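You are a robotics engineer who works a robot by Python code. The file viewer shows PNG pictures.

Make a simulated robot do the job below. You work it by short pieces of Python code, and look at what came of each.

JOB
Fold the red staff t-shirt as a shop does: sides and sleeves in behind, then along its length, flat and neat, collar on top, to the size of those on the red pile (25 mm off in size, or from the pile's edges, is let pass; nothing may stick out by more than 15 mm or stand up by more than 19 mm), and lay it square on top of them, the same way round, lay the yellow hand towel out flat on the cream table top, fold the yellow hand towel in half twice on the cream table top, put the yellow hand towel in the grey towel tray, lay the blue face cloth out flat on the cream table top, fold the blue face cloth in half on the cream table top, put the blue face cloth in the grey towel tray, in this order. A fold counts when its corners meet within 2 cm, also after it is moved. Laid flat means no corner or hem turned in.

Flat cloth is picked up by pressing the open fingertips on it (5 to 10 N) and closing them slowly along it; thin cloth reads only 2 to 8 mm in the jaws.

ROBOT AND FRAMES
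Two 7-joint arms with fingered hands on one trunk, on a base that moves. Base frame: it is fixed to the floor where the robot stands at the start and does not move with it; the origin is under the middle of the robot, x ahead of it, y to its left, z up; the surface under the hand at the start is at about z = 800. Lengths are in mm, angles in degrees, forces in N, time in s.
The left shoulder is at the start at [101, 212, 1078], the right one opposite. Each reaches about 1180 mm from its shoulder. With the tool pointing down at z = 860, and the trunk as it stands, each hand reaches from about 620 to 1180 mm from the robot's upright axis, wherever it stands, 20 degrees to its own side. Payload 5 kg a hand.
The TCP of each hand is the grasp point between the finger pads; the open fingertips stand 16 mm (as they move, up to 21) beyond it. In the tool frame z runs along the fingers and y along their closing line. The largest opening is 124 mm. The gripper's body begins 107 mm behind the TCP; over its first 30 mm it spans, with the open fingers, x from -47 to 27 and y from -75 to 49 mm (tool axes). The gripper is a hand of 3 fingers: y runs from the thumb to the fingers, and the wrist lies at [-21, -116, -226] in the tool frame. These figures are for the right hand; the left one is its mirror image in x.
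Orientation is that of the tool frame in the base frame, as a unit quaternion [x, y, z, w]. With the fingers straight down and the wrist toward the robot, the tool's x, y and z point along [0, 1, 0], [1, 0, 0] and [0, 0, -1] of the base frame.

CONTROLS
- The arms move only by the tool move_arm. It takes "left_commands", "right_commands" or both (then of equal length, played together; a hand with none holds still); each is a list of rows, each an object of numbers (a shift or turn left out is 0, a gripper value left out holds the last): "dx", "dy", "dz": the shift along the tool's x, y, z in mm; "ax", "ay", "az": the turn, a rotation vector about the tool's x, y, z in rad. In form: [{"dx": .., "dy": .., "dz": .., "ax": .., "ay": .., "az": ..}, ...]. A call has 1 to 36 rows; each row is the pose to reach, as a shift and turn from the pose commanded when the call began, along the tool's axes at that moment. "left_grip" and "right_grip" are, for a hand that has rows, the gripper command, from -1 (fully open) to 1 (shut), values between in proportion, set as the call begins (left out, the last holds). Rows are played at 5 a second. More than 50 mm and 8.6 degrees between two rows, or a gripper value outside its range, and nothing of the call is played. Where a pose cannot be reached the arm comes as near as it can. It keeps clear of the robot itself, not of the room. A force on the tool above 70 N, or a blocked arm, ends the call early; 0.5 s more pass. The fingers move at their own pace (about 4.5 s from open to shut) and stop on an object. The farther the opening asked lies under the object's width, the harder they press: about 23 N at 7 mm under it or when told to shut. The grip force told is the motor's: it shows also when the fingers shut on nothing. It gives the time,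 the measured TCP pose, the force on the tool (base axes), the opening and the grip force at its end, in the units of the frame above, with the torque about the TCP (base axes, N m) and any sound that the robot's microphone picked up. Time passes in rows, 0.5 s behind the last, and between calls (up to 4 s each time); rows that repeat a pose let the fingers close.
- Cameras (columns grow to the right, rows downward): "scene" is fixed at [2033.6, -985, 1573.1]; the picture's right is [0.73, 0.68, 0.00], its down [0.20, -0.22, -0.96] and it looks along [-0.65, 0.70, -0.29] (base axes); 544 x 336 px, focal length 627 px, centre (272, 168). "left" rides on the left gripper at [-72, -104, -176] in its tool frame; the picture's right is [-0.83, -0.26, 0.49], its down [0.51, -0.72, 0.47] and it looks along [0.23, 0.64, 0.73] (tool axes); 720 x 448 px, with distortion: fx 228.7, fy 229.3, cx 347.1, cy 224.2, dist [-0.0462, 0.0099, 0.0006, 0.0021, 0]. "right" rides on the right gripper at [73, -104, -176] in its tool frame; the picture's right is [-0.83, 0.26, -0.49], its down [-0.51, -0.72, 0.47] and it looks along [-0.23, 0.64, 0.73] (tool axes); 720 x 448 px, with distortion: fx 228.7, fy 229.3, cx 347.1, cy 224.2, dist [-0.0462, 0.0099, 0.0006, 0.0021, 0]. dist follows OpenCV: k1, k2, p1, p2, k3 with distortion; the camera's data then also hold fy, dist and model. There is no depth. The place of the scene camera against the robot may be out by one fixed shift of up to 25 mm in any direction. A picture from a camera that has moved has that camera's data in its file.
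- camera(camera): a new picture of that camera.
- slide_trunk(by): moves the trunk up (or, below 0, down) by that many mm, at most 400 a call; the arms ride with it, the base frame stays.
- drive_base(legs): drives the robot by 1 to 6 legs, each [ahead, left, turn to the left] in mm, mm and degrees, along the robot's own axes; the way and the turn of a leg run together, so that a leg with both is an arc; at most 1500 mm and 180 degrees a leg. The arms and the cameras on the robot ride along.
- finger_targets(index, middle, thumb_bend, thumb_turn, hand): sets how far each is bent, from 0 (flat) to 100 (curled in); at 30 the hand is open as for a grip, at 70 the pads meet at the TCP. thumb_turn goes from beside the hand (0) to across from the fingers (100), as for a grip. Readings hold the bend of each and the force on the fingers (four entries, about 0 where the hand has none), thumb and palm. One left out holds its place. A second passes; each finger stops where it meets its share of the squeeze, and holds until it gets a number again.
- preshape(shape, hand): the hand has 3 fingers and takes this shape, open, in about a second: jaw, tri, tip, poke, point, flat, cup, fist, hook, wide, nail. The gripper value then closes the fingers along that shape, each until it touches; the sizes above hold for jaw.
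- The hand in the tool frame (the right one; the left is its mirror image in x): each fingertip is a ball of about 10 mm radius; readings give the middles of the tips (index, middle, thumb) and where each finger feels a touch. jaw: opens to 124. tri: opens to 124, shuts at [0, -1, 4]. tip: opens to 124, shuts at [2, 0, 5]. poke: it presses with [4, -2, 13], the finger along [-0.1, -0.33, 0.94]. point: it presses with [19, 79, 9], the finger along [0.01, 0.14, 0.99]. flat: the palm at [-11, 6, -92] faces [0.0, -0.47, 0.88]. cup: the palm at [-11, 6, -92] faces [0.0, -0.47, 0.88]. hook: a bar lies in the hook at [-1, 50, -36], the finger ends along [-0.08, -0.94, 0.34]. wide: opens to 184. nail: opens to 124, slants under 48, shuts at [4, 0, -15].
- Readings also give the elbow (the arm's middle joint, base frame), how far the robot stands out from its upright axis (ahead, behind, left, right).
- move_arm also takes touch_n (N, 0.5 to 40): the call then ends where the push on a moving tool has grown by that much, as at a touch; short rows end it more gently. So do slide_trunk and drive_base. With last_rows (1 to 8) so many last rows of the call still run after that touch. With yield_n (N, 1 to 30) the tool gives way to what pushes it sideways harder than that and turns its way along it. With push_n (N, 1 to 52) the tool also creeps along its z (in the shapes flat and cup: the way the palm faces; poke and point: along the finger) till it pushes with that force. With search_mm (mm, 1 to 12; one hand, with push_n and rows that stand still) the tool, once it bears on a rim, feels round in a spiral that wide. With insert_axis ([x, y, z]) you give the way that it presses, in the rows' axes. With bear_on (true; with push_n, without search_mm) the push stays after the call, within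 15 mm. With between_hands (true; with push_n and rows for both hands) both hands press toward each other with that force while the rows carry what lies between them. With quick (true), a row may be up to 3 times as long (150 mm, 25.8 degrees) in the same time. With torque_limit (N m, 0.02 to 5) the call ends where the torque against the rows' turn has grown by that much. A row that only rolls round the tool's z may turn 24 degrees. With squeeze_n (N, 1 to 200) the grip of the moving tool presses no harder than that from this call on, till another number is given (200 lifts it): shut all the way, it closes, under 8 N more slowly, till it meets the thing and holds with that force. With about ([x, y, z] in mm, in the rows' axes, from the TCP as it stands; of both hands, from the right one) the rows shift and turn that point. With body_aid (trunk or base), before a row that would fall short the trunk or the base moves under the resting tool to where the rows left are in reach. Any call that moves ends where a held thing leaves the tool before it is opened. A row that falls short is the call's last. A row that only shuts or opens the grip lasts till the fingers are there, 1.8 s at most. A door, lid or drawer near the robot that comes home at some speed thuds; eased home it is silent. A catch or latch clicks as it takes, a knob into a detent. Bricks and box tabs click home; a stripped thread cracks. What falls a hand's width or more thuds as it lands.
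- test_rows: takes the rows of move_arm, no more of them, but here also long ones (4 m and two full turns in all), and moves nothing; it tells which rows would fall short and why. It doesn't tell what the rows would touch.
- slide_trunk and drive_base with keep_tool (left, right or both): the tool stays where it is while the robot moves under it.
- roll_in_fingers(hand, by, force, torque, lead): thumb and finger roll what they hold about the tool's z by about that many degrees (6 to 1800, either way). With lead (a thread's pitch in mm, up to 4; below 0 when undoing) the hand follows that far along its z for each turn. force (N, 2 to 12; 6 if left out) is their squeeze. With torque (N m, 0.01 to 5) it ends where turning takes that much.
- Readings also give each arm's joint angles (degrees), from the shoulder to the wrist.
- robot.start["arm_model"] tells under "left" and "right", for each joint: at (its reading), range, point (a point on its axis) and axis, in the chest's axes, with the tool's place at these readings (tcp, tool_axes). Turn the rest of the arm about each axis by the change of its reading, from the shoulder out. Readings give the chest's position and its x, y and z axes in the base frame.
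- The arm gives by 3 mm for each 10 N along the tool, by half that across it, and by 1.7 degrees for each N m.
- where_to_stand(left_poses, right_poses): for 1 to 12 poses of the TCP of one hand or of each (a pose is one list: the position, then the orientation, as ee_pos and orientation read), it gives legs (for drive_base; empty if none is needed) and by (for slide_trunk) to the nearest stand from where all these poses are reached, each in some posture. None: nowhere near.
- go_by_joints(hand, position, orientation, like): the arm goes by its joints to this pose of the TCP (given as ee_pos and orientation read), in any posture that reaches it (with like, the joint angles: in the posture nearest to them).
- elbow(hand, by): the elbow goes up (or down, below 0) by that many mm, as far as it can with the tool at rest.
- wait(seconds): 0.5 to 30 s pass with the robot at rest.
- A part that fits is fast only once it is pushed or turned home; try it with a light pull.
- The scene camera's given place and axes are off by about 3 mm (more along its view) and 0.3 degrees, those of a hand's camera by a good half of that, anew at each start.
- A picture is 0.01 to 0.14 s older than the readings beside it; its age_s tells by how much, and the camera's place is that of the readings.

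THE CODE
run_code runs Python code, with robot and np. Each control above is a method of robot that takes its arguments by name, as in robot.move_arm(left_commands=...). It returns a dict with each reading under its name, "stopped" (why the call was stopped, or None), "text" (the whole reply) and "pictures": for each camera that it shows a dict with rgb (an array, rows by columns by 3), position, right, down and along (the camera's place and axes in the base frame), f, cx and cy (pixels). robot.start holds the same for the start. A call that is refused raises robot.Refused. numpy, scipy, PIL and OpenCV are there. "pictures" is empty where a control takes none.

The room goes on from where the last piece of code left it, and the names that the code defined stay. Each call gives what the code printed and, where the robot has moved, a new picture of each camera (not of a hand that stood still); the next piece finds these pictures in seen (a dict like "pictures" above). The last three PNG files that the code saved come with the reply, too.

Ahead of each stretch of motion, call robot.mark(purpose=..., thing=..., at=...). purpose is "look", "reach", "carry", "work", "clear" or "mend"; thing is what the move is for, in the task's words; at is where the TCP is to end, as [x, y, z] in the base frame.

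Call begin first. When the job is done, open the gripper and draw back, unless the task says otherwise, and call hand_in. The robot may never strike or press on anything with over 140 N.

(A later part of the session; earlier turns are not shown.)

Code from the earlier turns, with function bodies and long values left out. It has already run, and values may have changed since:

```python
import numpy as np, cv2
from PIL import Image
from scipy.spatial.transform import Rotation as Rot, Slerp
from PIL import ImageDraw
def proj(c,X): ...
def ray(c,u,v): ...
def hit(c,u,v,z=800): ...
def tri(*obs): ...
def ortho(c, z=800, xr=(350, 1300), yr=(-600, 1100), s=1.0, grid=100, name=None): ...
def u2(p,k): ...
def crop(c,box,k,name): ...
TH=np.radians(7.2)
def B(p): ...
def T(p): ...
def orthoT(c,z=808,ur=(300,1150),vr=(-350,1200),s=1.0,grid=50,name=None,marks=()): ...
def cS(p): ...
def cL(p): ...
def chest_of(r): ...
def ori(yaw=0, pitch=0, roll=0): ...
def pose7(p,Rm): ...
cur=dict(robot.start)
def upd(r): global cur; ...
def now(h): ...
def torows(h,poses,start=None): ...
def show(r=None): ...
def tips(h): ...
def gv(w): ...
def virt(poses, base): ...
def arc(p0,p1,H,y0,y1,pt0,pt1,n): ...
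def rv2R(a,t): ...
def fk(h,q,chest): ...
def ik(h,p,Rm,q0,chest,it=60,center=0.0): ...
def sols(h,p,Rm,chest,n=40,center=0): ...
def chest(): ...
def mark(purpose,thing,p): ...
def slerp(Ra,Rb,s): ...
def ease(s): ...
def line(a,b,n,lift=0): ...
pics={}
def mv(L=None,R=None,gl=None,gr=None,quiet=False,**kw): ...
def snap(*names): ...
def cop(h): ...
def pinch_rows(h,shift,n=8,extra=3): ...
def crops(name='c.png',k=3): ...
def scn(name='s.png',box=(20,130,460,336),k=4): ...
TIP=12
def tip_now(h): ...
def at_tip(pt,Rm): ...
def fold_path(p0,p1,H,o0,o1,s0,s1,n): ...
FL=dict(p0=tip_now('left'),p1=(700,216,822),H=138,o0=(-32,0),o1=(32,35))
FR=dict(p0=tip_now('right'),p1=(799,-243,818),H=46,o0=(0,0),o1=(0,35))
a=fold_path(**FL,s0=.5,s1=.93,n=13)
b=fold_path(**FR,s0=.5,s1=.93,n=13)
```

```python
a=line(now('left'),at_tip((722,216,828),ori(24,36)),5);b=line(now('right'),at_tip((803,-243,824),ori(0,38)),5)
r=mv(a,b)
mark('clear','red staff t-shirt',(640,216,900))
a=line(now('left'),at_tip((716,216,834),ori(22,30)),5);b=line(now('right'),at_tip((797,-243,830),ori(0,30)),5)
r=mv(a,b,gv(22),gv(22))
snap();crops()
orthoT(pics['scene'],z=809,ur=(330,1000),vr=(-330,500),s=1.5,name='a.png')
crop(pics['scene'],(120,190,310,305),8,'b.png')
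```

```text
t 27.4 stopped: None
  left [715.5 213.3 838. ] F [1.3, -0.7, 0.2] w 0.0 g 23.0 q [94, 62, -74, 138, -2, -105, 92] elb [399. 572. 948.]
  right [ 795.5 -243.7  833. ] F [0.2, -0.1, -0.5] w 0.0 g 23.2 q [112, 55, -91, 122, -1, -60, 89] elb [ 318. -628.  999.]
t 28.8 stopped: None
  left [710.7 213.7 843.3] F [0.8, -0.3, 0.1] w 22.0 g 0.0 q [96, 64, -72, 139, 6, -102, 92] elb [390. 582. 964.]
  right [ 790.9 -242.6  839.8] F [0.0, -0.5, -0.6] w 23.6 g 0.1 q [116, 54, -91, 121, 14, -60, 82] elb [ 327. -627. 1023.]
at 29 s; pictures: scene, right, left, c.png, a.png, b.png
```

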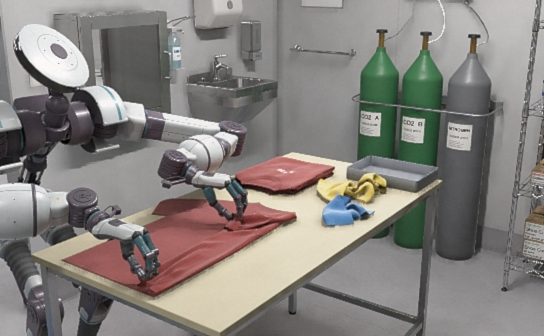

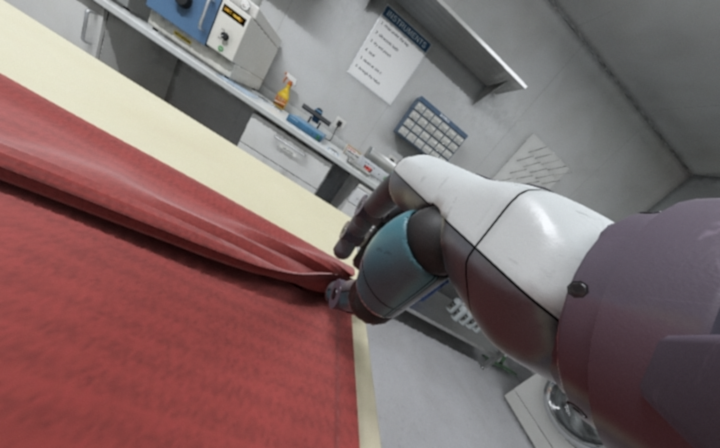

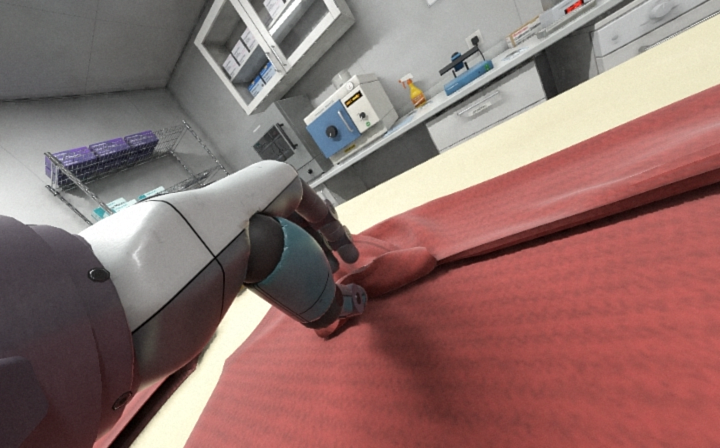

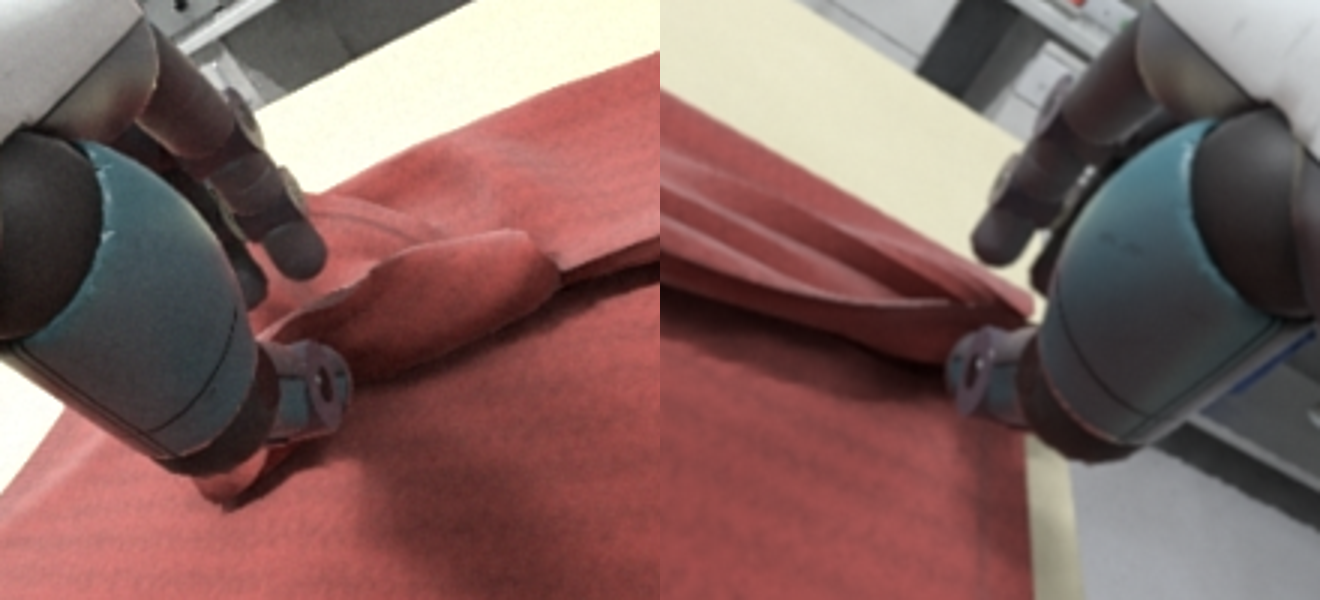

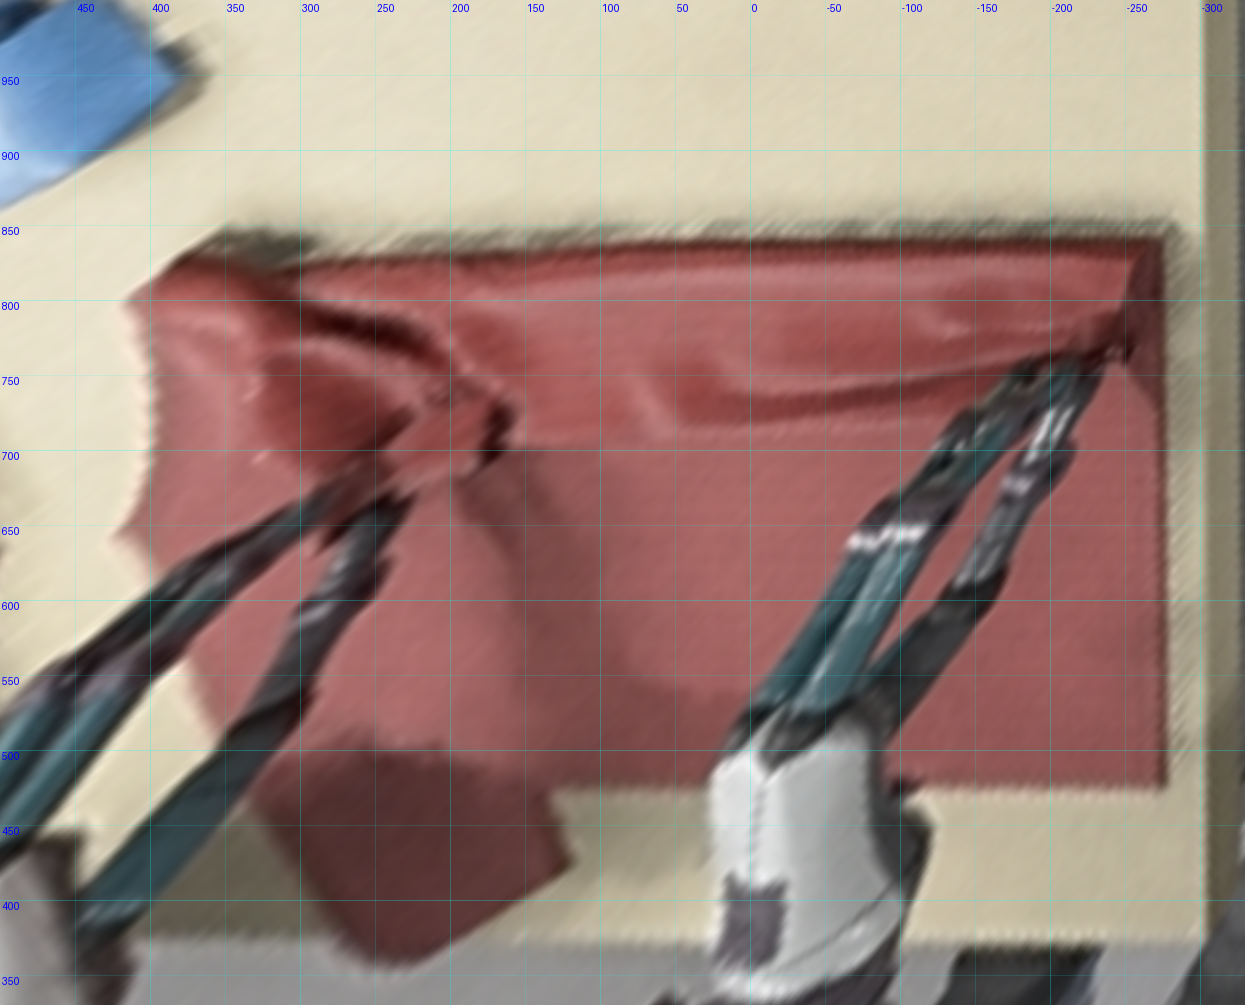

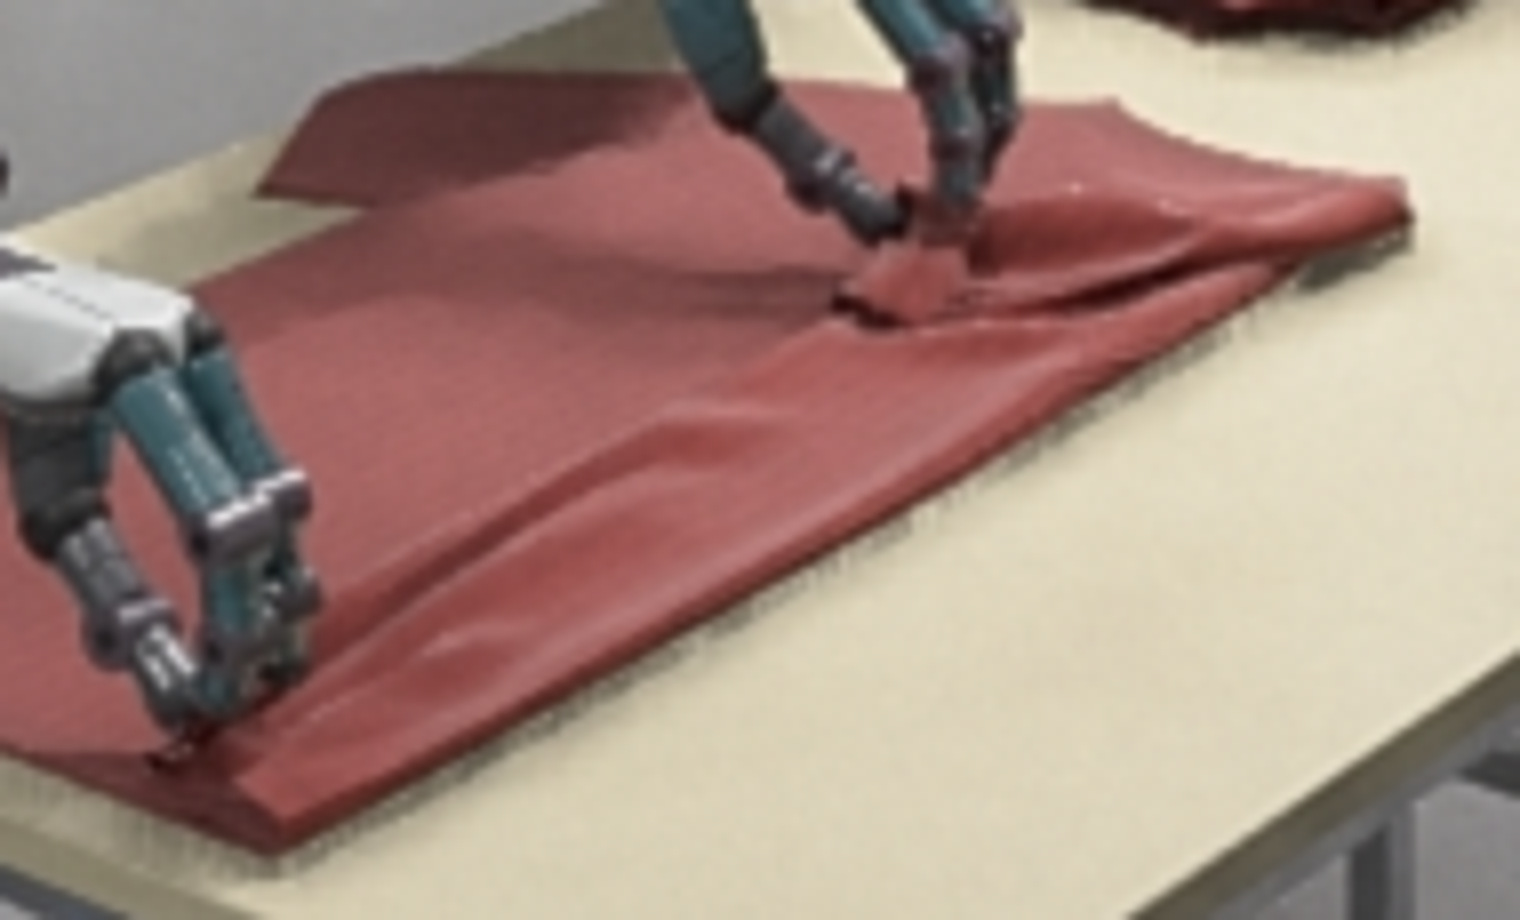

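```python
from scipy.interpolate import PchipInterpolator, CubicSpline
def spline(h,keys,ns,tip=False):
    # keys: list of (p,R); ns: rows per leg
    ks=[now(h)]+list(keys); t=np.r_[0,np.cumsum(ns)]
    Pp=np.array([np.array(k[0],float) for k in ks]); R0=ks[0][1]
    rv=[np.zeros(3)]
    for k in ks[1:]:
        v=Rot.from_matrix(k[1]@R0.T).as_rotvec(); n=np.linalg.norm(v)
        if n>1e-6:
            v2=v*(n-2*np.pi)/n
            if np.linalg.norm(v2-rv[-1])<np.linalg.norm(v-rv[-1]): v=v2
        rv.append(v)
    Y=np.c_[Pp,np.array(rv)]
    tt=np.r_[-1,t,t[-1]+1]; Y=np.r_[Y[:1],Y,Y[-1:]]
    f=PchipInterpolator(tt,Y)
    return [(y[:3],Rot.from_rotvec(y[3:]).as_matrix()@R0) for y in f(np.arange(1,t[-1]+1))]
a=spline('left',[at_tip((700,203,823),ori(22,6)),at_tip((652,176,823),ori(20,0)),((650,190,930),ori(10,0))],[5,5,6])
b=spline('right',[at_tip((775,-245,819),ori(0,6)),at_tip((722,-245,819),ori(0,0)),((710,-245,930),ori(0,0))],[5,5,6])
r=mv(a,b)
snap()
orthoT(pics['left'],z=808,ur=(330,950),vr=(-330,500),s=1.5,name='a.png')
orthoT(pics['right'],z=806,ur=(330,950),vr=(-330,500),s=1.5,name='c.png')
crop(pics['scene'],(120,190,310,305),8,'b.png')
```

```text
t 33.1 stopped: None
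  left [649.5 190.3 930.7] F [0.2, 0.1, -0.2] w 22.0 g 0.1 q [107, 66, -55, 136, 59, -102, 76] elb [ 396.  590. 1021.]
  right [ 710.  -245.3  930.6] F [0.1, 0.2, 0.2] w 23.6 g 0.1 q [134, 54, -88, 119, 65, -75, 62] elb [ 334. -623. 1118.]
at 33 s; pictures: scene, right, left, a.png, c.png, b.png
```

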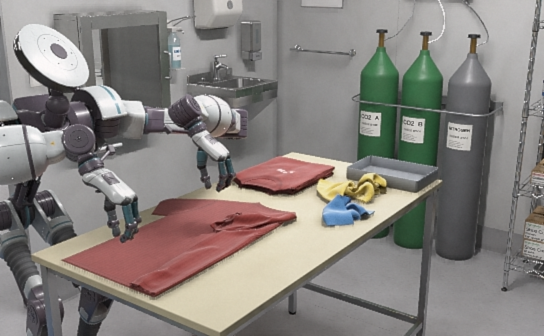

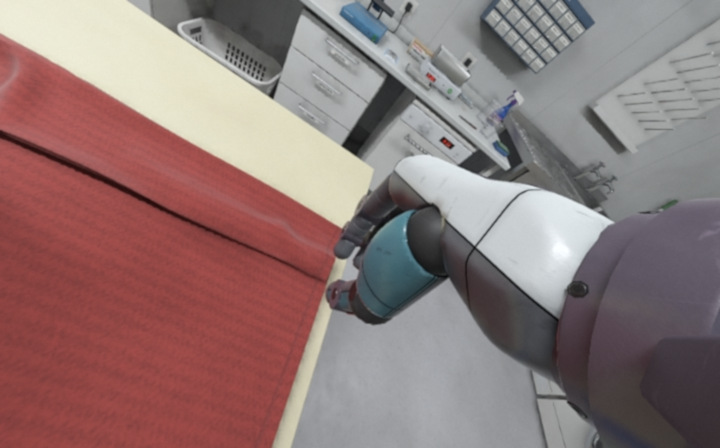

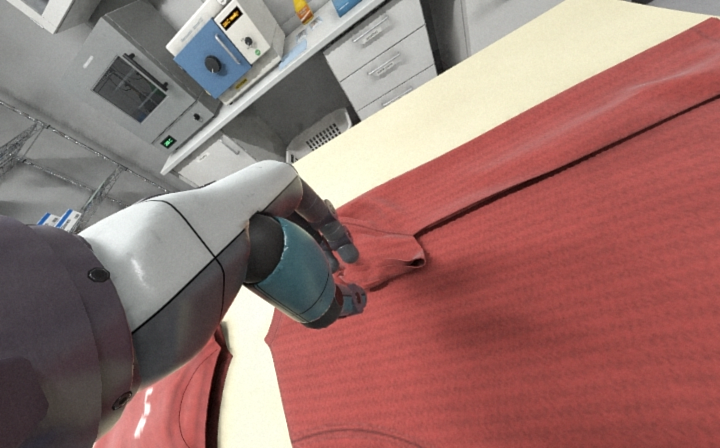

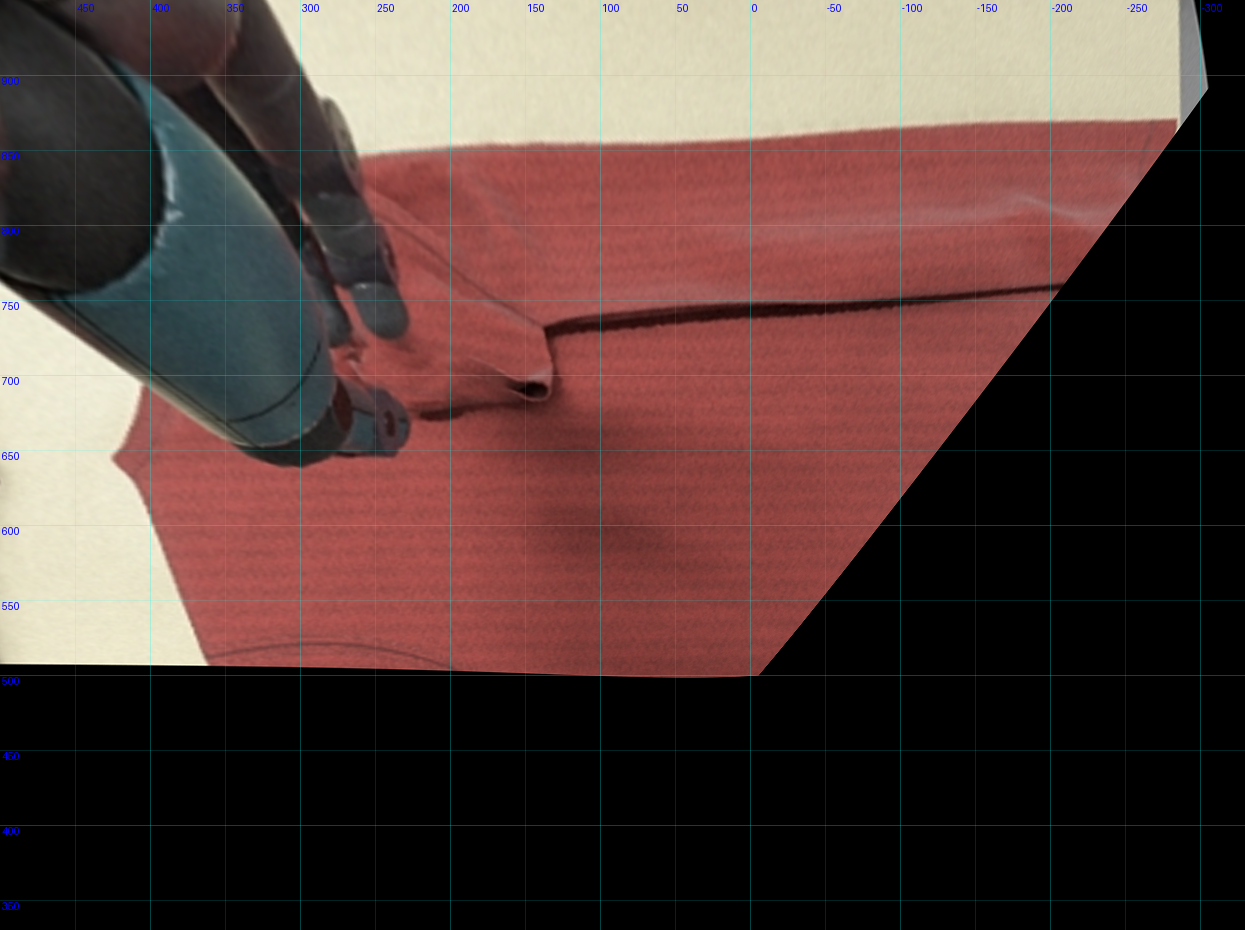

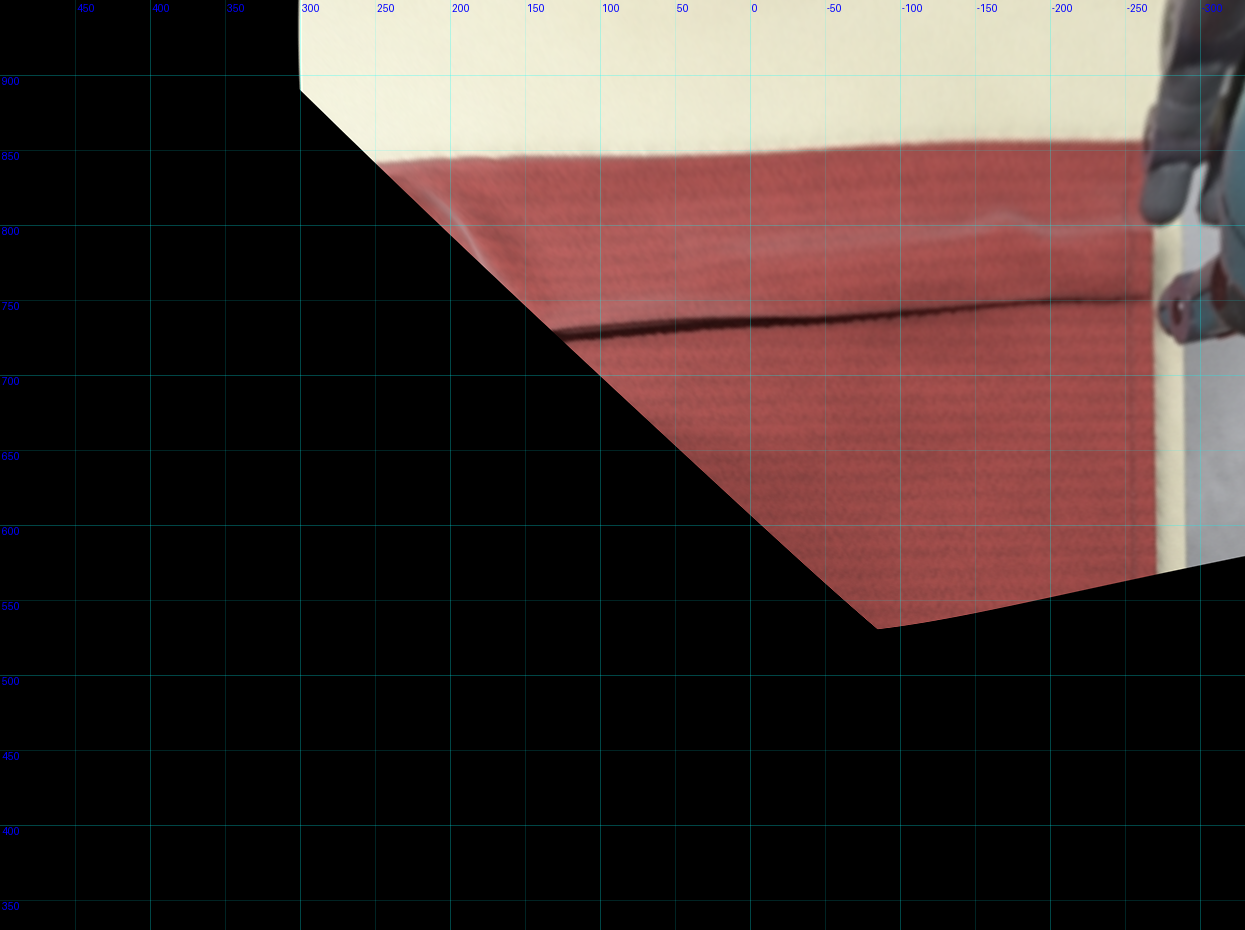

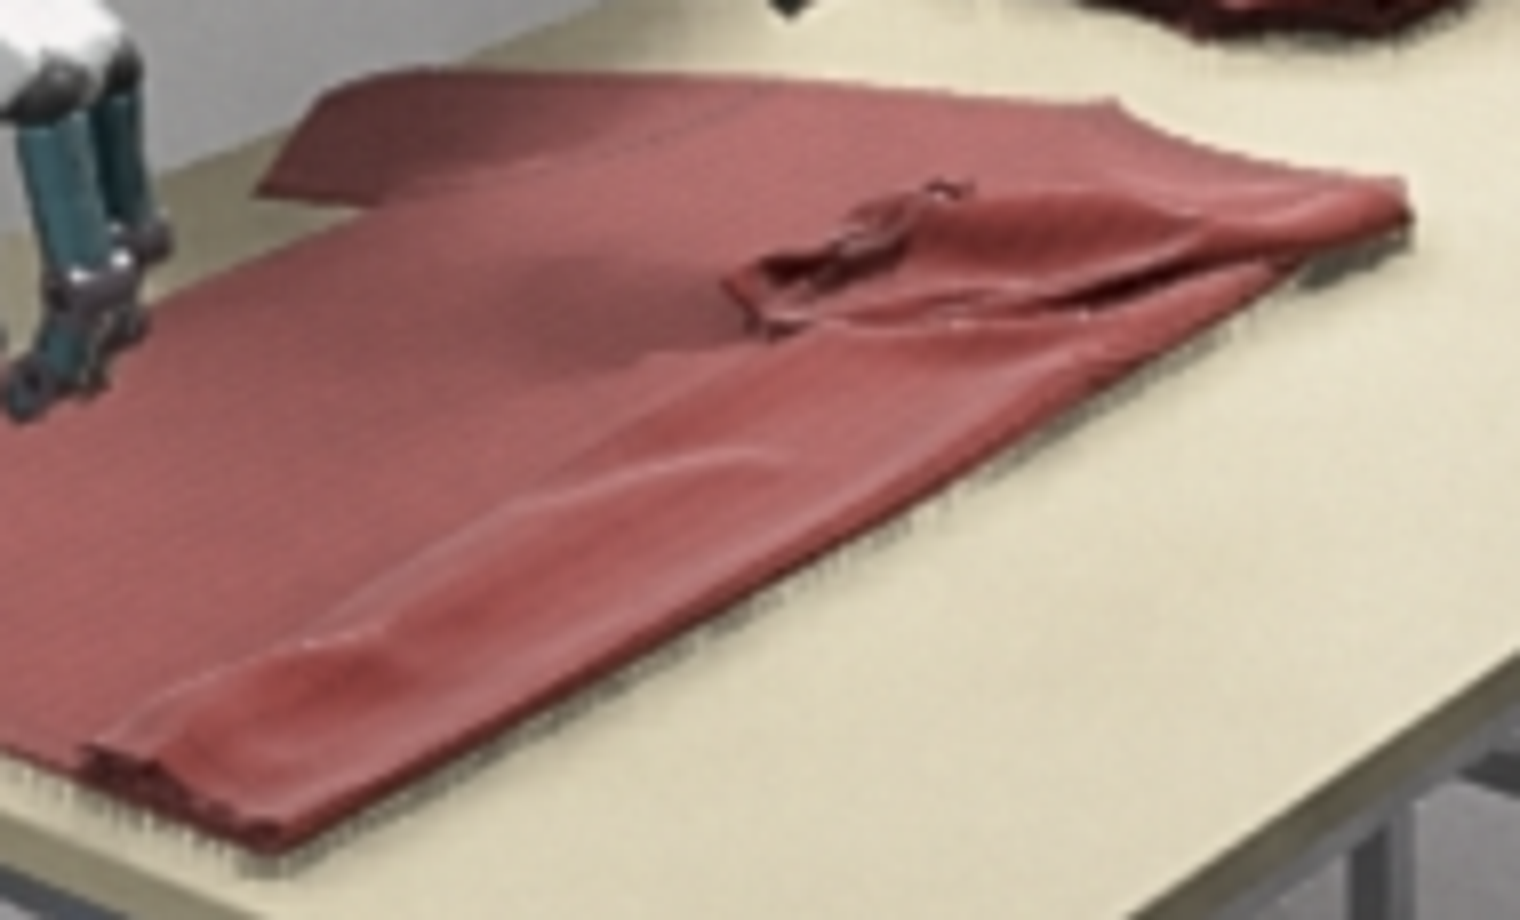

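```python
S=pics['scene']
for p_ in[(1470,745),(1600,785),(1365,775),(1515,872),(878,940)]:
    print(p_,hit(S,*u2(p_,3),0).round(0))
d=ray(S,278,30); print(d)
Image.fromarray(S['rgb']).resize((1632,1008),Image.LANCZOS).save('s.png')
print(cur['stands out'])
```

```text
(1470, 745) [ 629. 2444.    0.]
(1600, 785) [ 892. 2438.    0.]
(1365, 775) [ 541. 2172.    0.]
(1515, 872) [ 919. 1990.    0.]
(878, 940) [ 260. 1063.    0.]
[-0.67268906  0.73532303 -0.08239819]
[810.0, 300.0, 720.0, 650.0]
at 33 s; pictures: s.png
```

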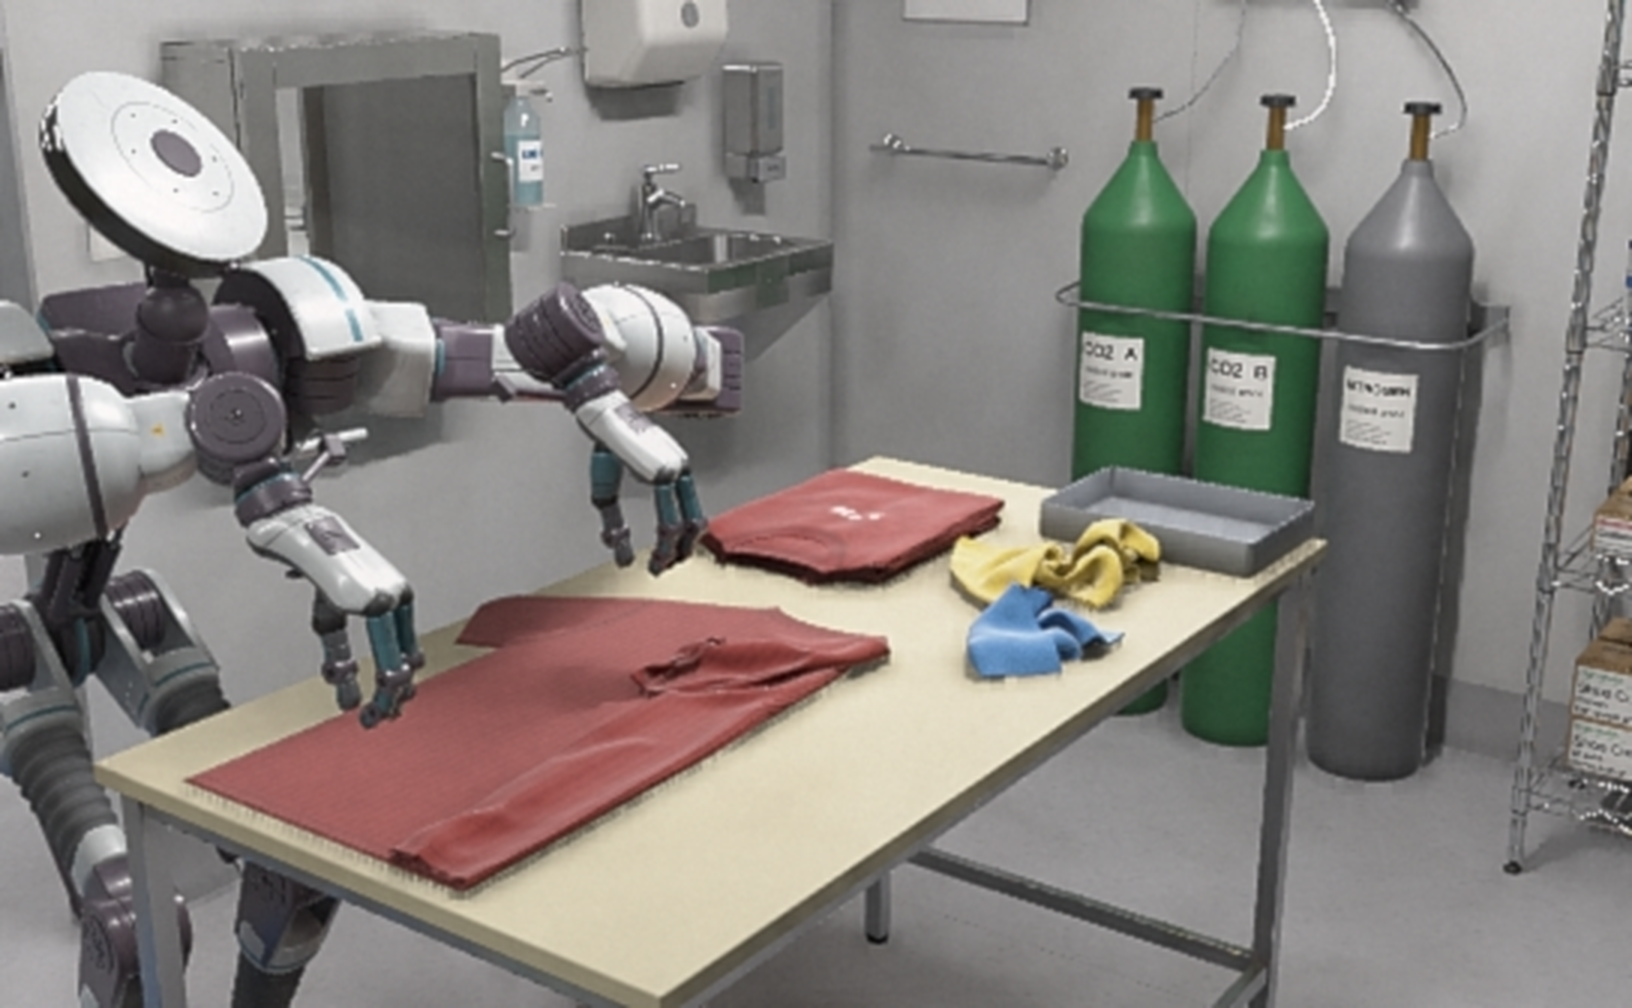

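```python
im=cv2.createCLAHE(3,(4,4)).apply(cv2.cvtColor(S['rgb'],cv2.COLOR_RGB2GRAY))
I=Image.fromarray(im).convert('RGB').resize((1632,1008),Image.BICUBIC); d=ImageDraw.Draw(I)
for u,c in((-600,'red'),(-800,'yellow'),(-1000,'lime'),(-1200,'cyan')):
    for v in range(-500,2600,100):
        q_=(proj(S,B((u,v,0)))+.5)*3; d.ellipse([q_[0]-2,q_[1]-2,q_[0]+2,q_[1]+2],fill=c)
for v,c in((2200,'magenta'),(2400,'orange')):
    for u in range(-1200,1600,100):
        q_=(proj(S,B((u,v,0)))+.5)*3; d.ellipse([q_[0]-2,q_[1]-2,q_[0]+2,q_[1]+2],fill=c)
I.save('s.png')
```

```text
at 33 s; pictures: s.png
```

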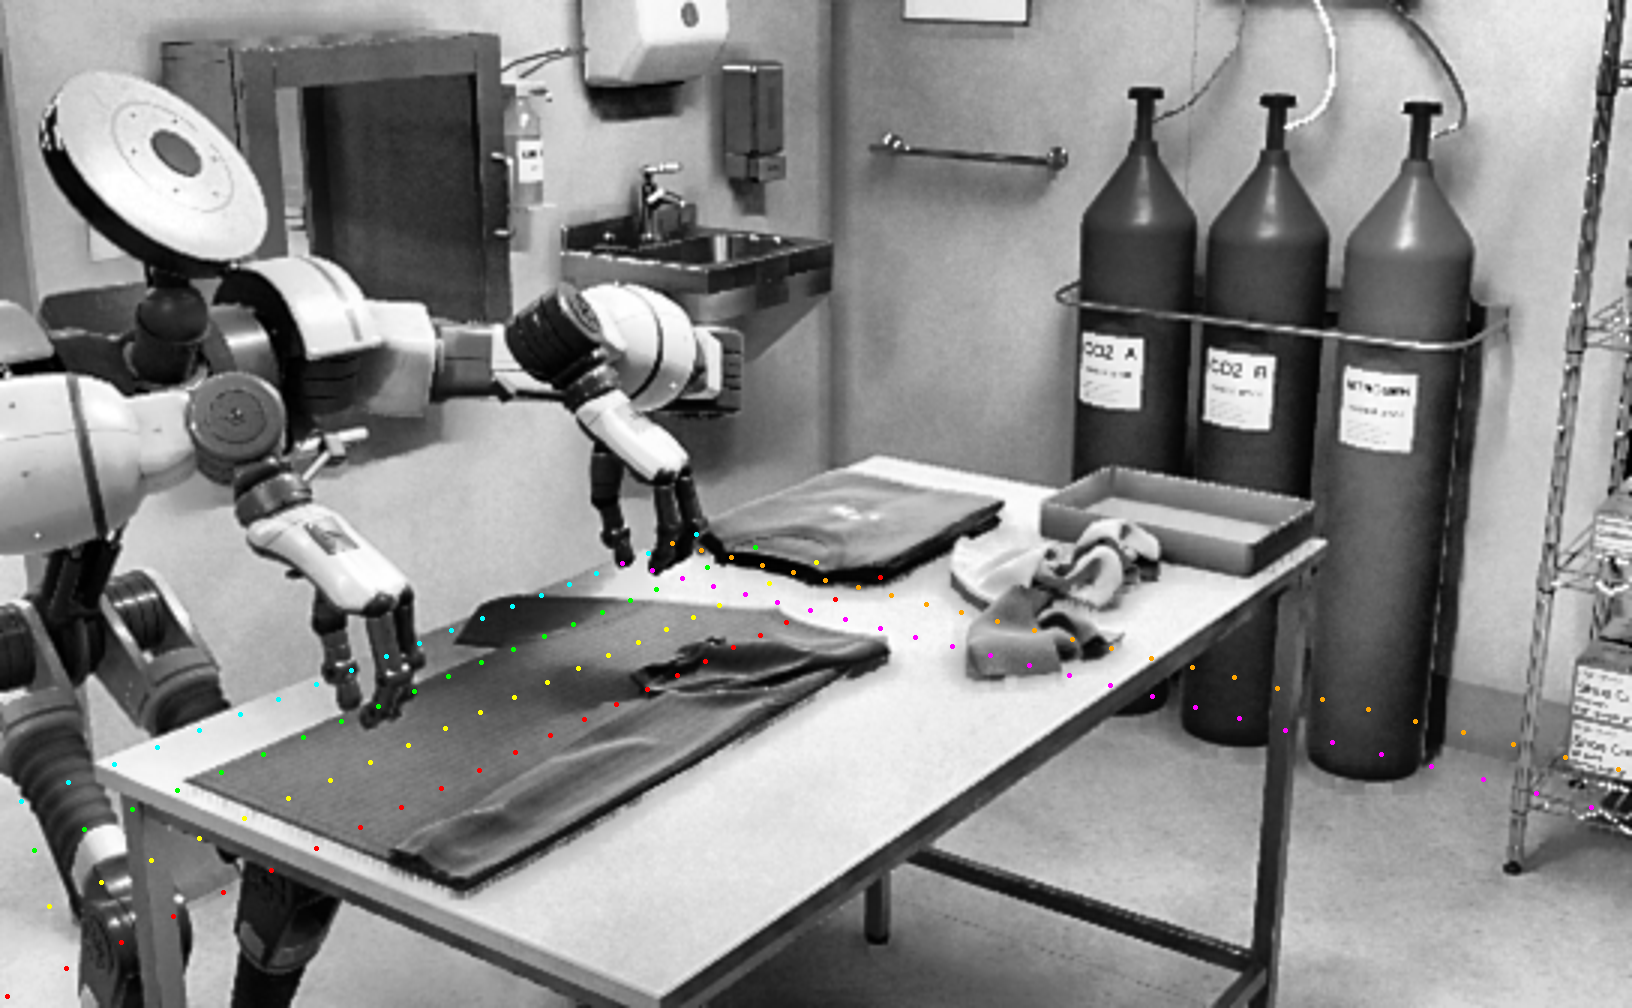

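```python
def hit_u(c,px,py,u):
    d=T(ray(c,px,py));o=T(c['position']); return (o+d*(u-o[0])/d[0]).round(0)
def hit_v(c,px,py,v):
    d=T(ray(c,px,py));o=T(c['position']); return (o+d*(v-o[1])/d[1]).round(0)
w=hit_u(S,*u2((162,42),3),-630);print('box at wall',w,'front',hit_v(S,*u2((240,42),3),w[1]))
w=hit_u(S,*u2((562,255),3),-630);print('sink at wall',w,'front',hit_v(S,*u2((705,268),3),w[1]))
mark('reach','red staff t-shirt, near sleeve and hem',(420,210,820))
r=upd(robot.slide_trunk(by=200,keep_tool='both')); show(r); print(r['stands out'],r['chest position'],r['chest axes'],r['trunk travel left (down, up)'])
```

```text
box at wall [-630.  568. 1403.] front [-444.  568. 1410.]
sink at wall [-630. 1423.  961.] front [-273. 1423.  972.]
t 36.6 stopped: None
  left [649.9 190.5 929.4] F [-0.1, 0.0, 0.0] w 22.0 g 0.0 q [84, 65, -72, 130, 38, -83, 82] elb [ 345.  593. 1166.]
  right [ 709.2 -244.9  929.7] F [0.2, -0.1, -0.2] w 23.6 g 0.0 q [111, 50, -101, 113, 48, -60, 69] elb [ 321. -603. 1249.]
[810.0, 260.0, 720.0, 640.0] [45.6, -0.1, 1281.5] [[0.9126, -0.0001, -0.4088], [0.0001, 1.0, 0.0001], [0.4088, -0.0001, 0.9126]] [-466.0, 97.0]
at 37 s; pictures: scene
```

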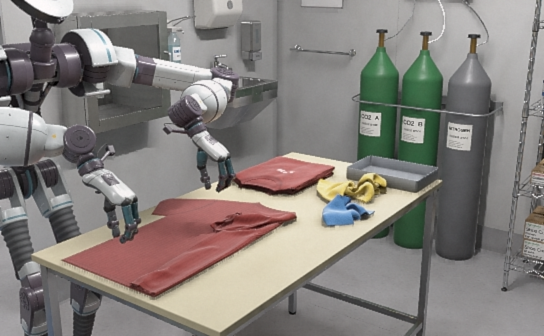

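```python
def pathik(h,poses,q0=None,center=0.05):
    q=np.array(q0 if q0 is not None else cur[h+'_joint angles'],float); out=[]
    for p_,R_ in poses:
        q,e,el=ik(h,p_,R_,q,chest(),center=center); out.append((q.round(0).astype(int).tolist(),round(e,1),el.round(0).tolist()))
    return out
nL=[at_tip((412,208,808),ori(32))]+fold_path((428,218,808),(735,216,826),138,(32,0),(-25,-40),0,1,8)
nR=[at_tip((509,-243,808),ori(0))]+fold_path((527,-243,808),(650,-243,822),50,(0,0),(0,-40),0,1,8)
for ub in(-160,-120,-80):
    r=robot.test_rows(left_commands=torows('left',virt(nL,(ub,-20,0))),right_commands=torows('right',virt(nR,(ub,-20,0))))
    print(ub,r['text'].split('left fingertips')[0])
    o=pathik('left',virt(nL,(ub,-20,0))); print(o[0],o[4],o[-1])
```

```text
-160 every row is in reach

([74, 57, -79, 129, 24, -95, 103], np.float64(0.0), [365.0, 551.0, 1093.0]) ([98, 50, -75, 99, 67, -83, 51], np.float64(0.0), [453.0, 504.0, 1191.0]) ([100, 11, -80, 21, 78, -83, -15], np.float64(0.0), [558.0, 199.0, 1167.0])
-120 every row is in reach

([72, 59, -80, 134, 21, -97, 106], np.float64(0.0), [350.0, 562.0, 1092.0]) ([97, 54, -75, 106, 67, -84, 54], np.float64(0.0), [434.0, 525.0, 1191.0]) ([99, 22, -83, 44, 79, -84, -3], np.float64(0.0), [546.0, 294.0, 1159.0])
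-80 every row is in reach

([70, 60, -81, 139, 19, -99, 108], np.float64(0.0), [335.0, 572.0, 1091.0]) ([96, 57, -74, 112, 67, -85, 57], np.float64(0.0), [415.0, 545.0, 1191.0]) ([98, 29, -84, 58, 79, -84, 4], np.float64(0.0), [532.0, 347.0, 1158.0])
at 37 s; pictures: scene
```

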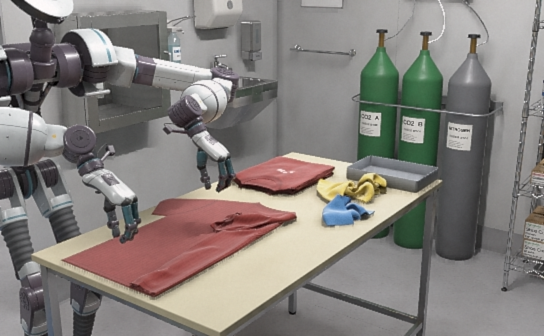

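```python
def drive_to(u,v,hd=0,**kw):
    x,y,h0=cur['robot x, y, heading']; h1=np.degrees(TH)+hd; d=B((u,v,0))[:2]-np.array([x,y]); t=np.radians(h1-h0)
    a=np.radians(h0)+t/2; k=1 if abs(t)<1e-3 else (t/2)/np.sin(t/2)
    leg=[float(k*(np.cos(a)*d[0]+np.sin(a)*d[1])),float(k*(-np.sin(a)*d[0]+np.cos(a)*d[1])),float(h1-h0)]
    r=upd(robot.drive_base(legs=[leg],**kw)); pics.update(r['pictures']); show(r)
    x,y,h0=cur['robot x, y, heading']; print('base',T((x,y,0)).round(0),h0-np.degrees(TH)); return r
r=drive_to(-90,-20)
snap()
orthoT(pics['left'],z=808,ur=(330,950),vr=(-100,700),s=1.6,name='a.png')
orthoT(pics['right'],z=806,ur=(330,950),vr=(-330,500),s=1.5,name='c.png')
```

```text
t 38.3 stopped: None
  left [531.7 247.4 929.7] F [0.3, -0.2, 0.0] w 22.0 g 0.0 q [84, 65, -72, 130, 38, -84, 82] elb [ 179.  610. 1167.]
  right [ 644.2 -177.5  929.5] F [0.1, 0.0, 0.1] w 23.6 g 0.0 q [111, 50, -101, 113, 48, -60, 69] elb [ 302. -581. 1249.]
base [-92. -22.   0.] 0.0
at 38 s; pictures: scene, right, left, a.png, c.png
```

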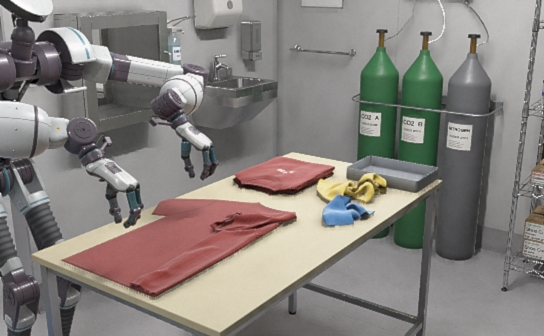

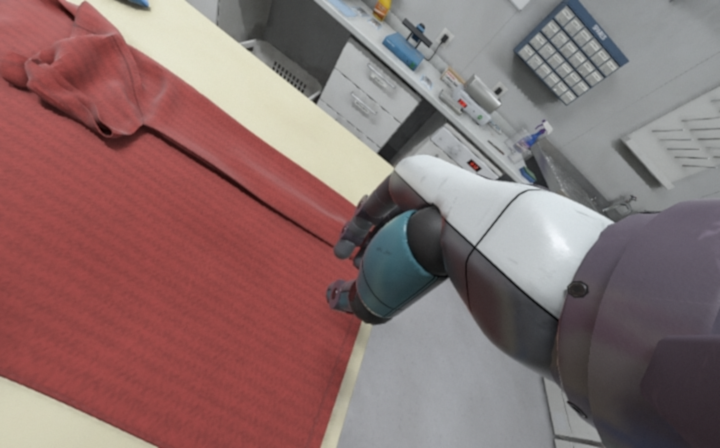

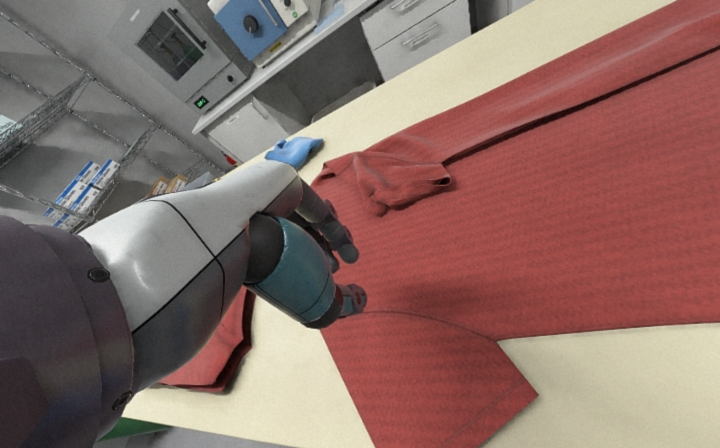

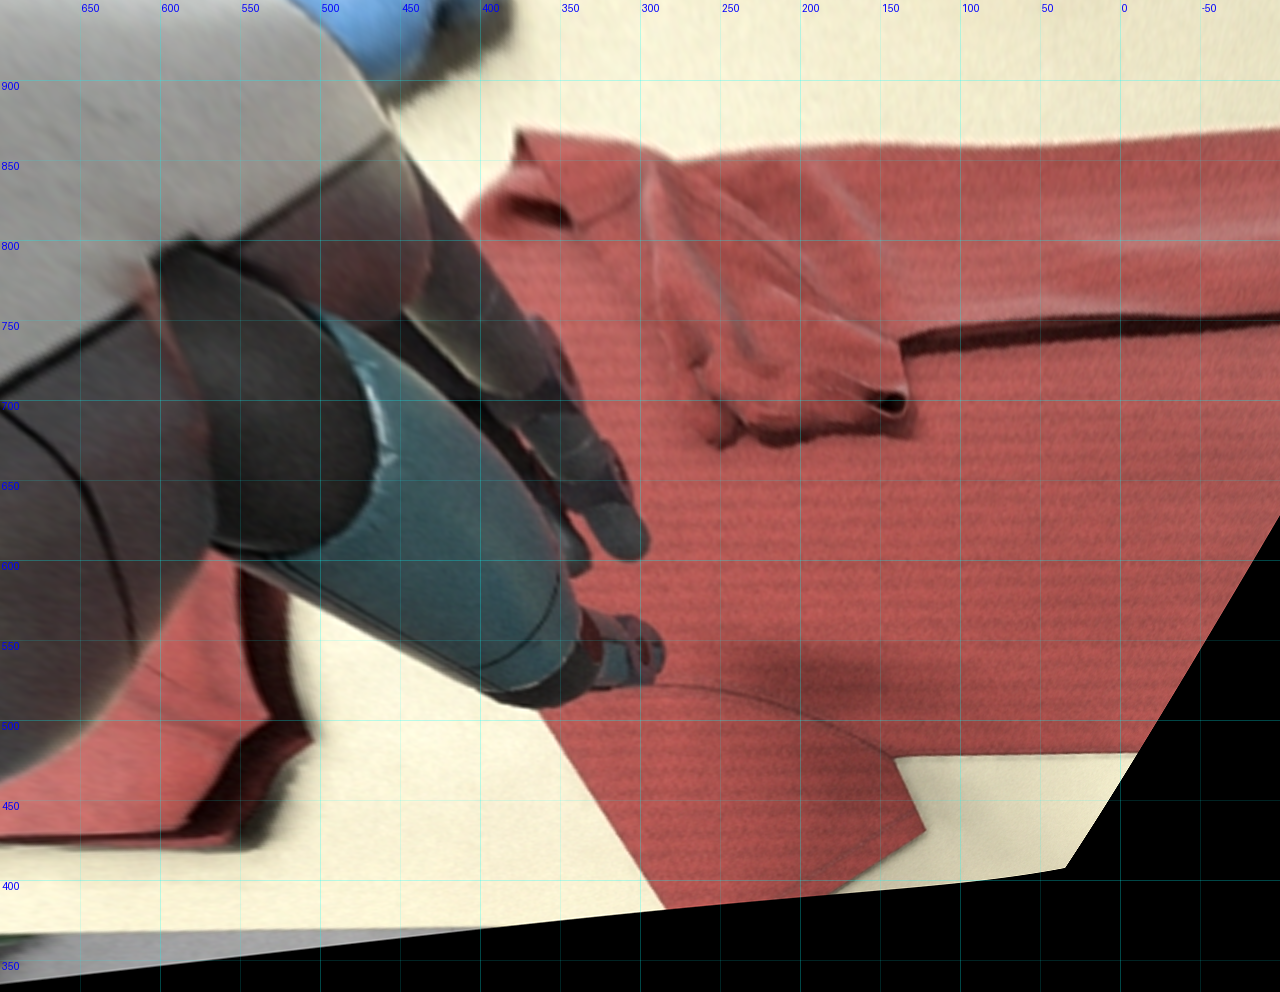

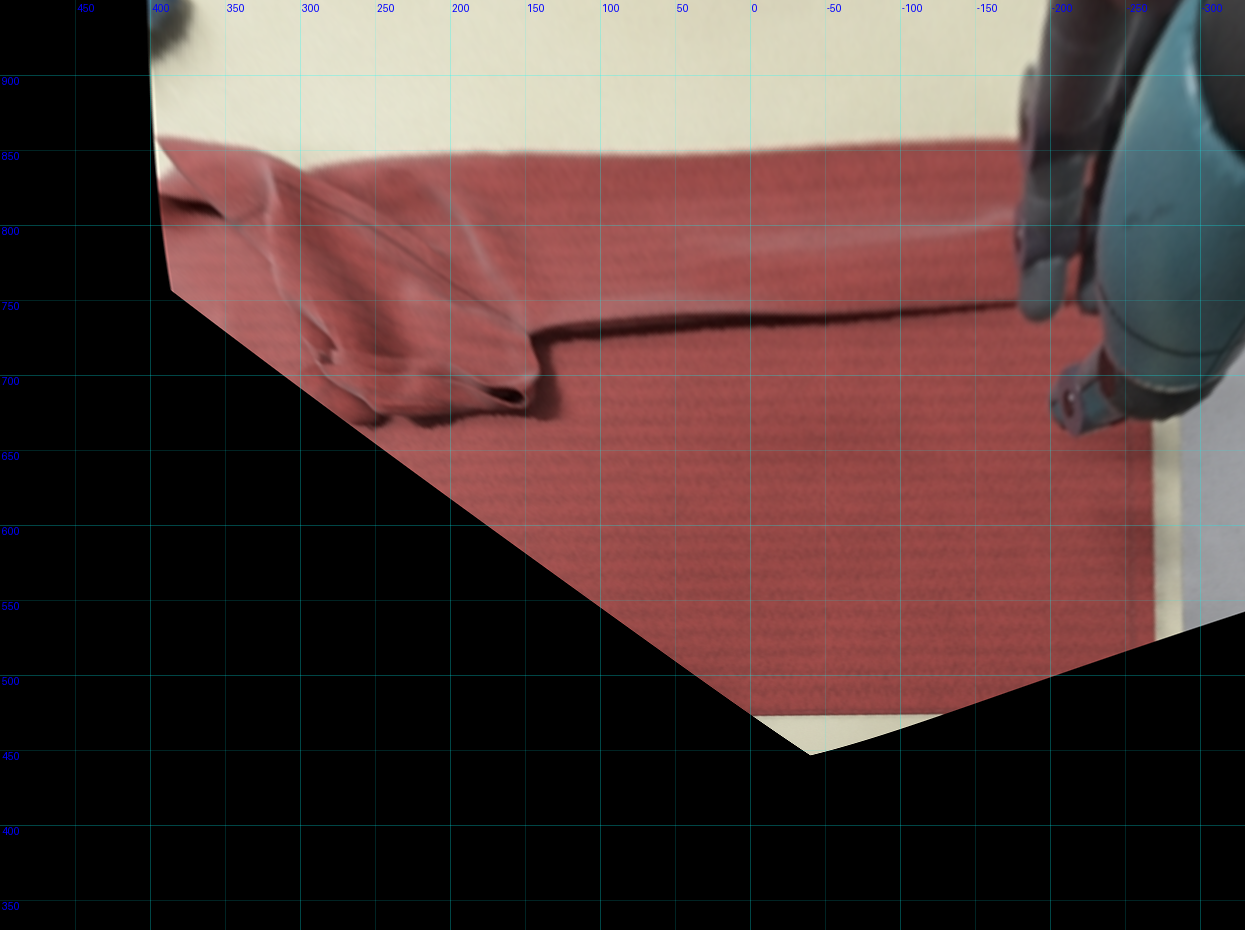

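```python
crop(pics['left'],(300,130,480,240),8,'a.png')
crop(pics['right'],(0,0,180,150),7,'b.png')
crop(pics['scene'],(195,190,305,250),12,'c.png')
```

```text
at 38 s; pictures: a.png, b.png, c.png
```

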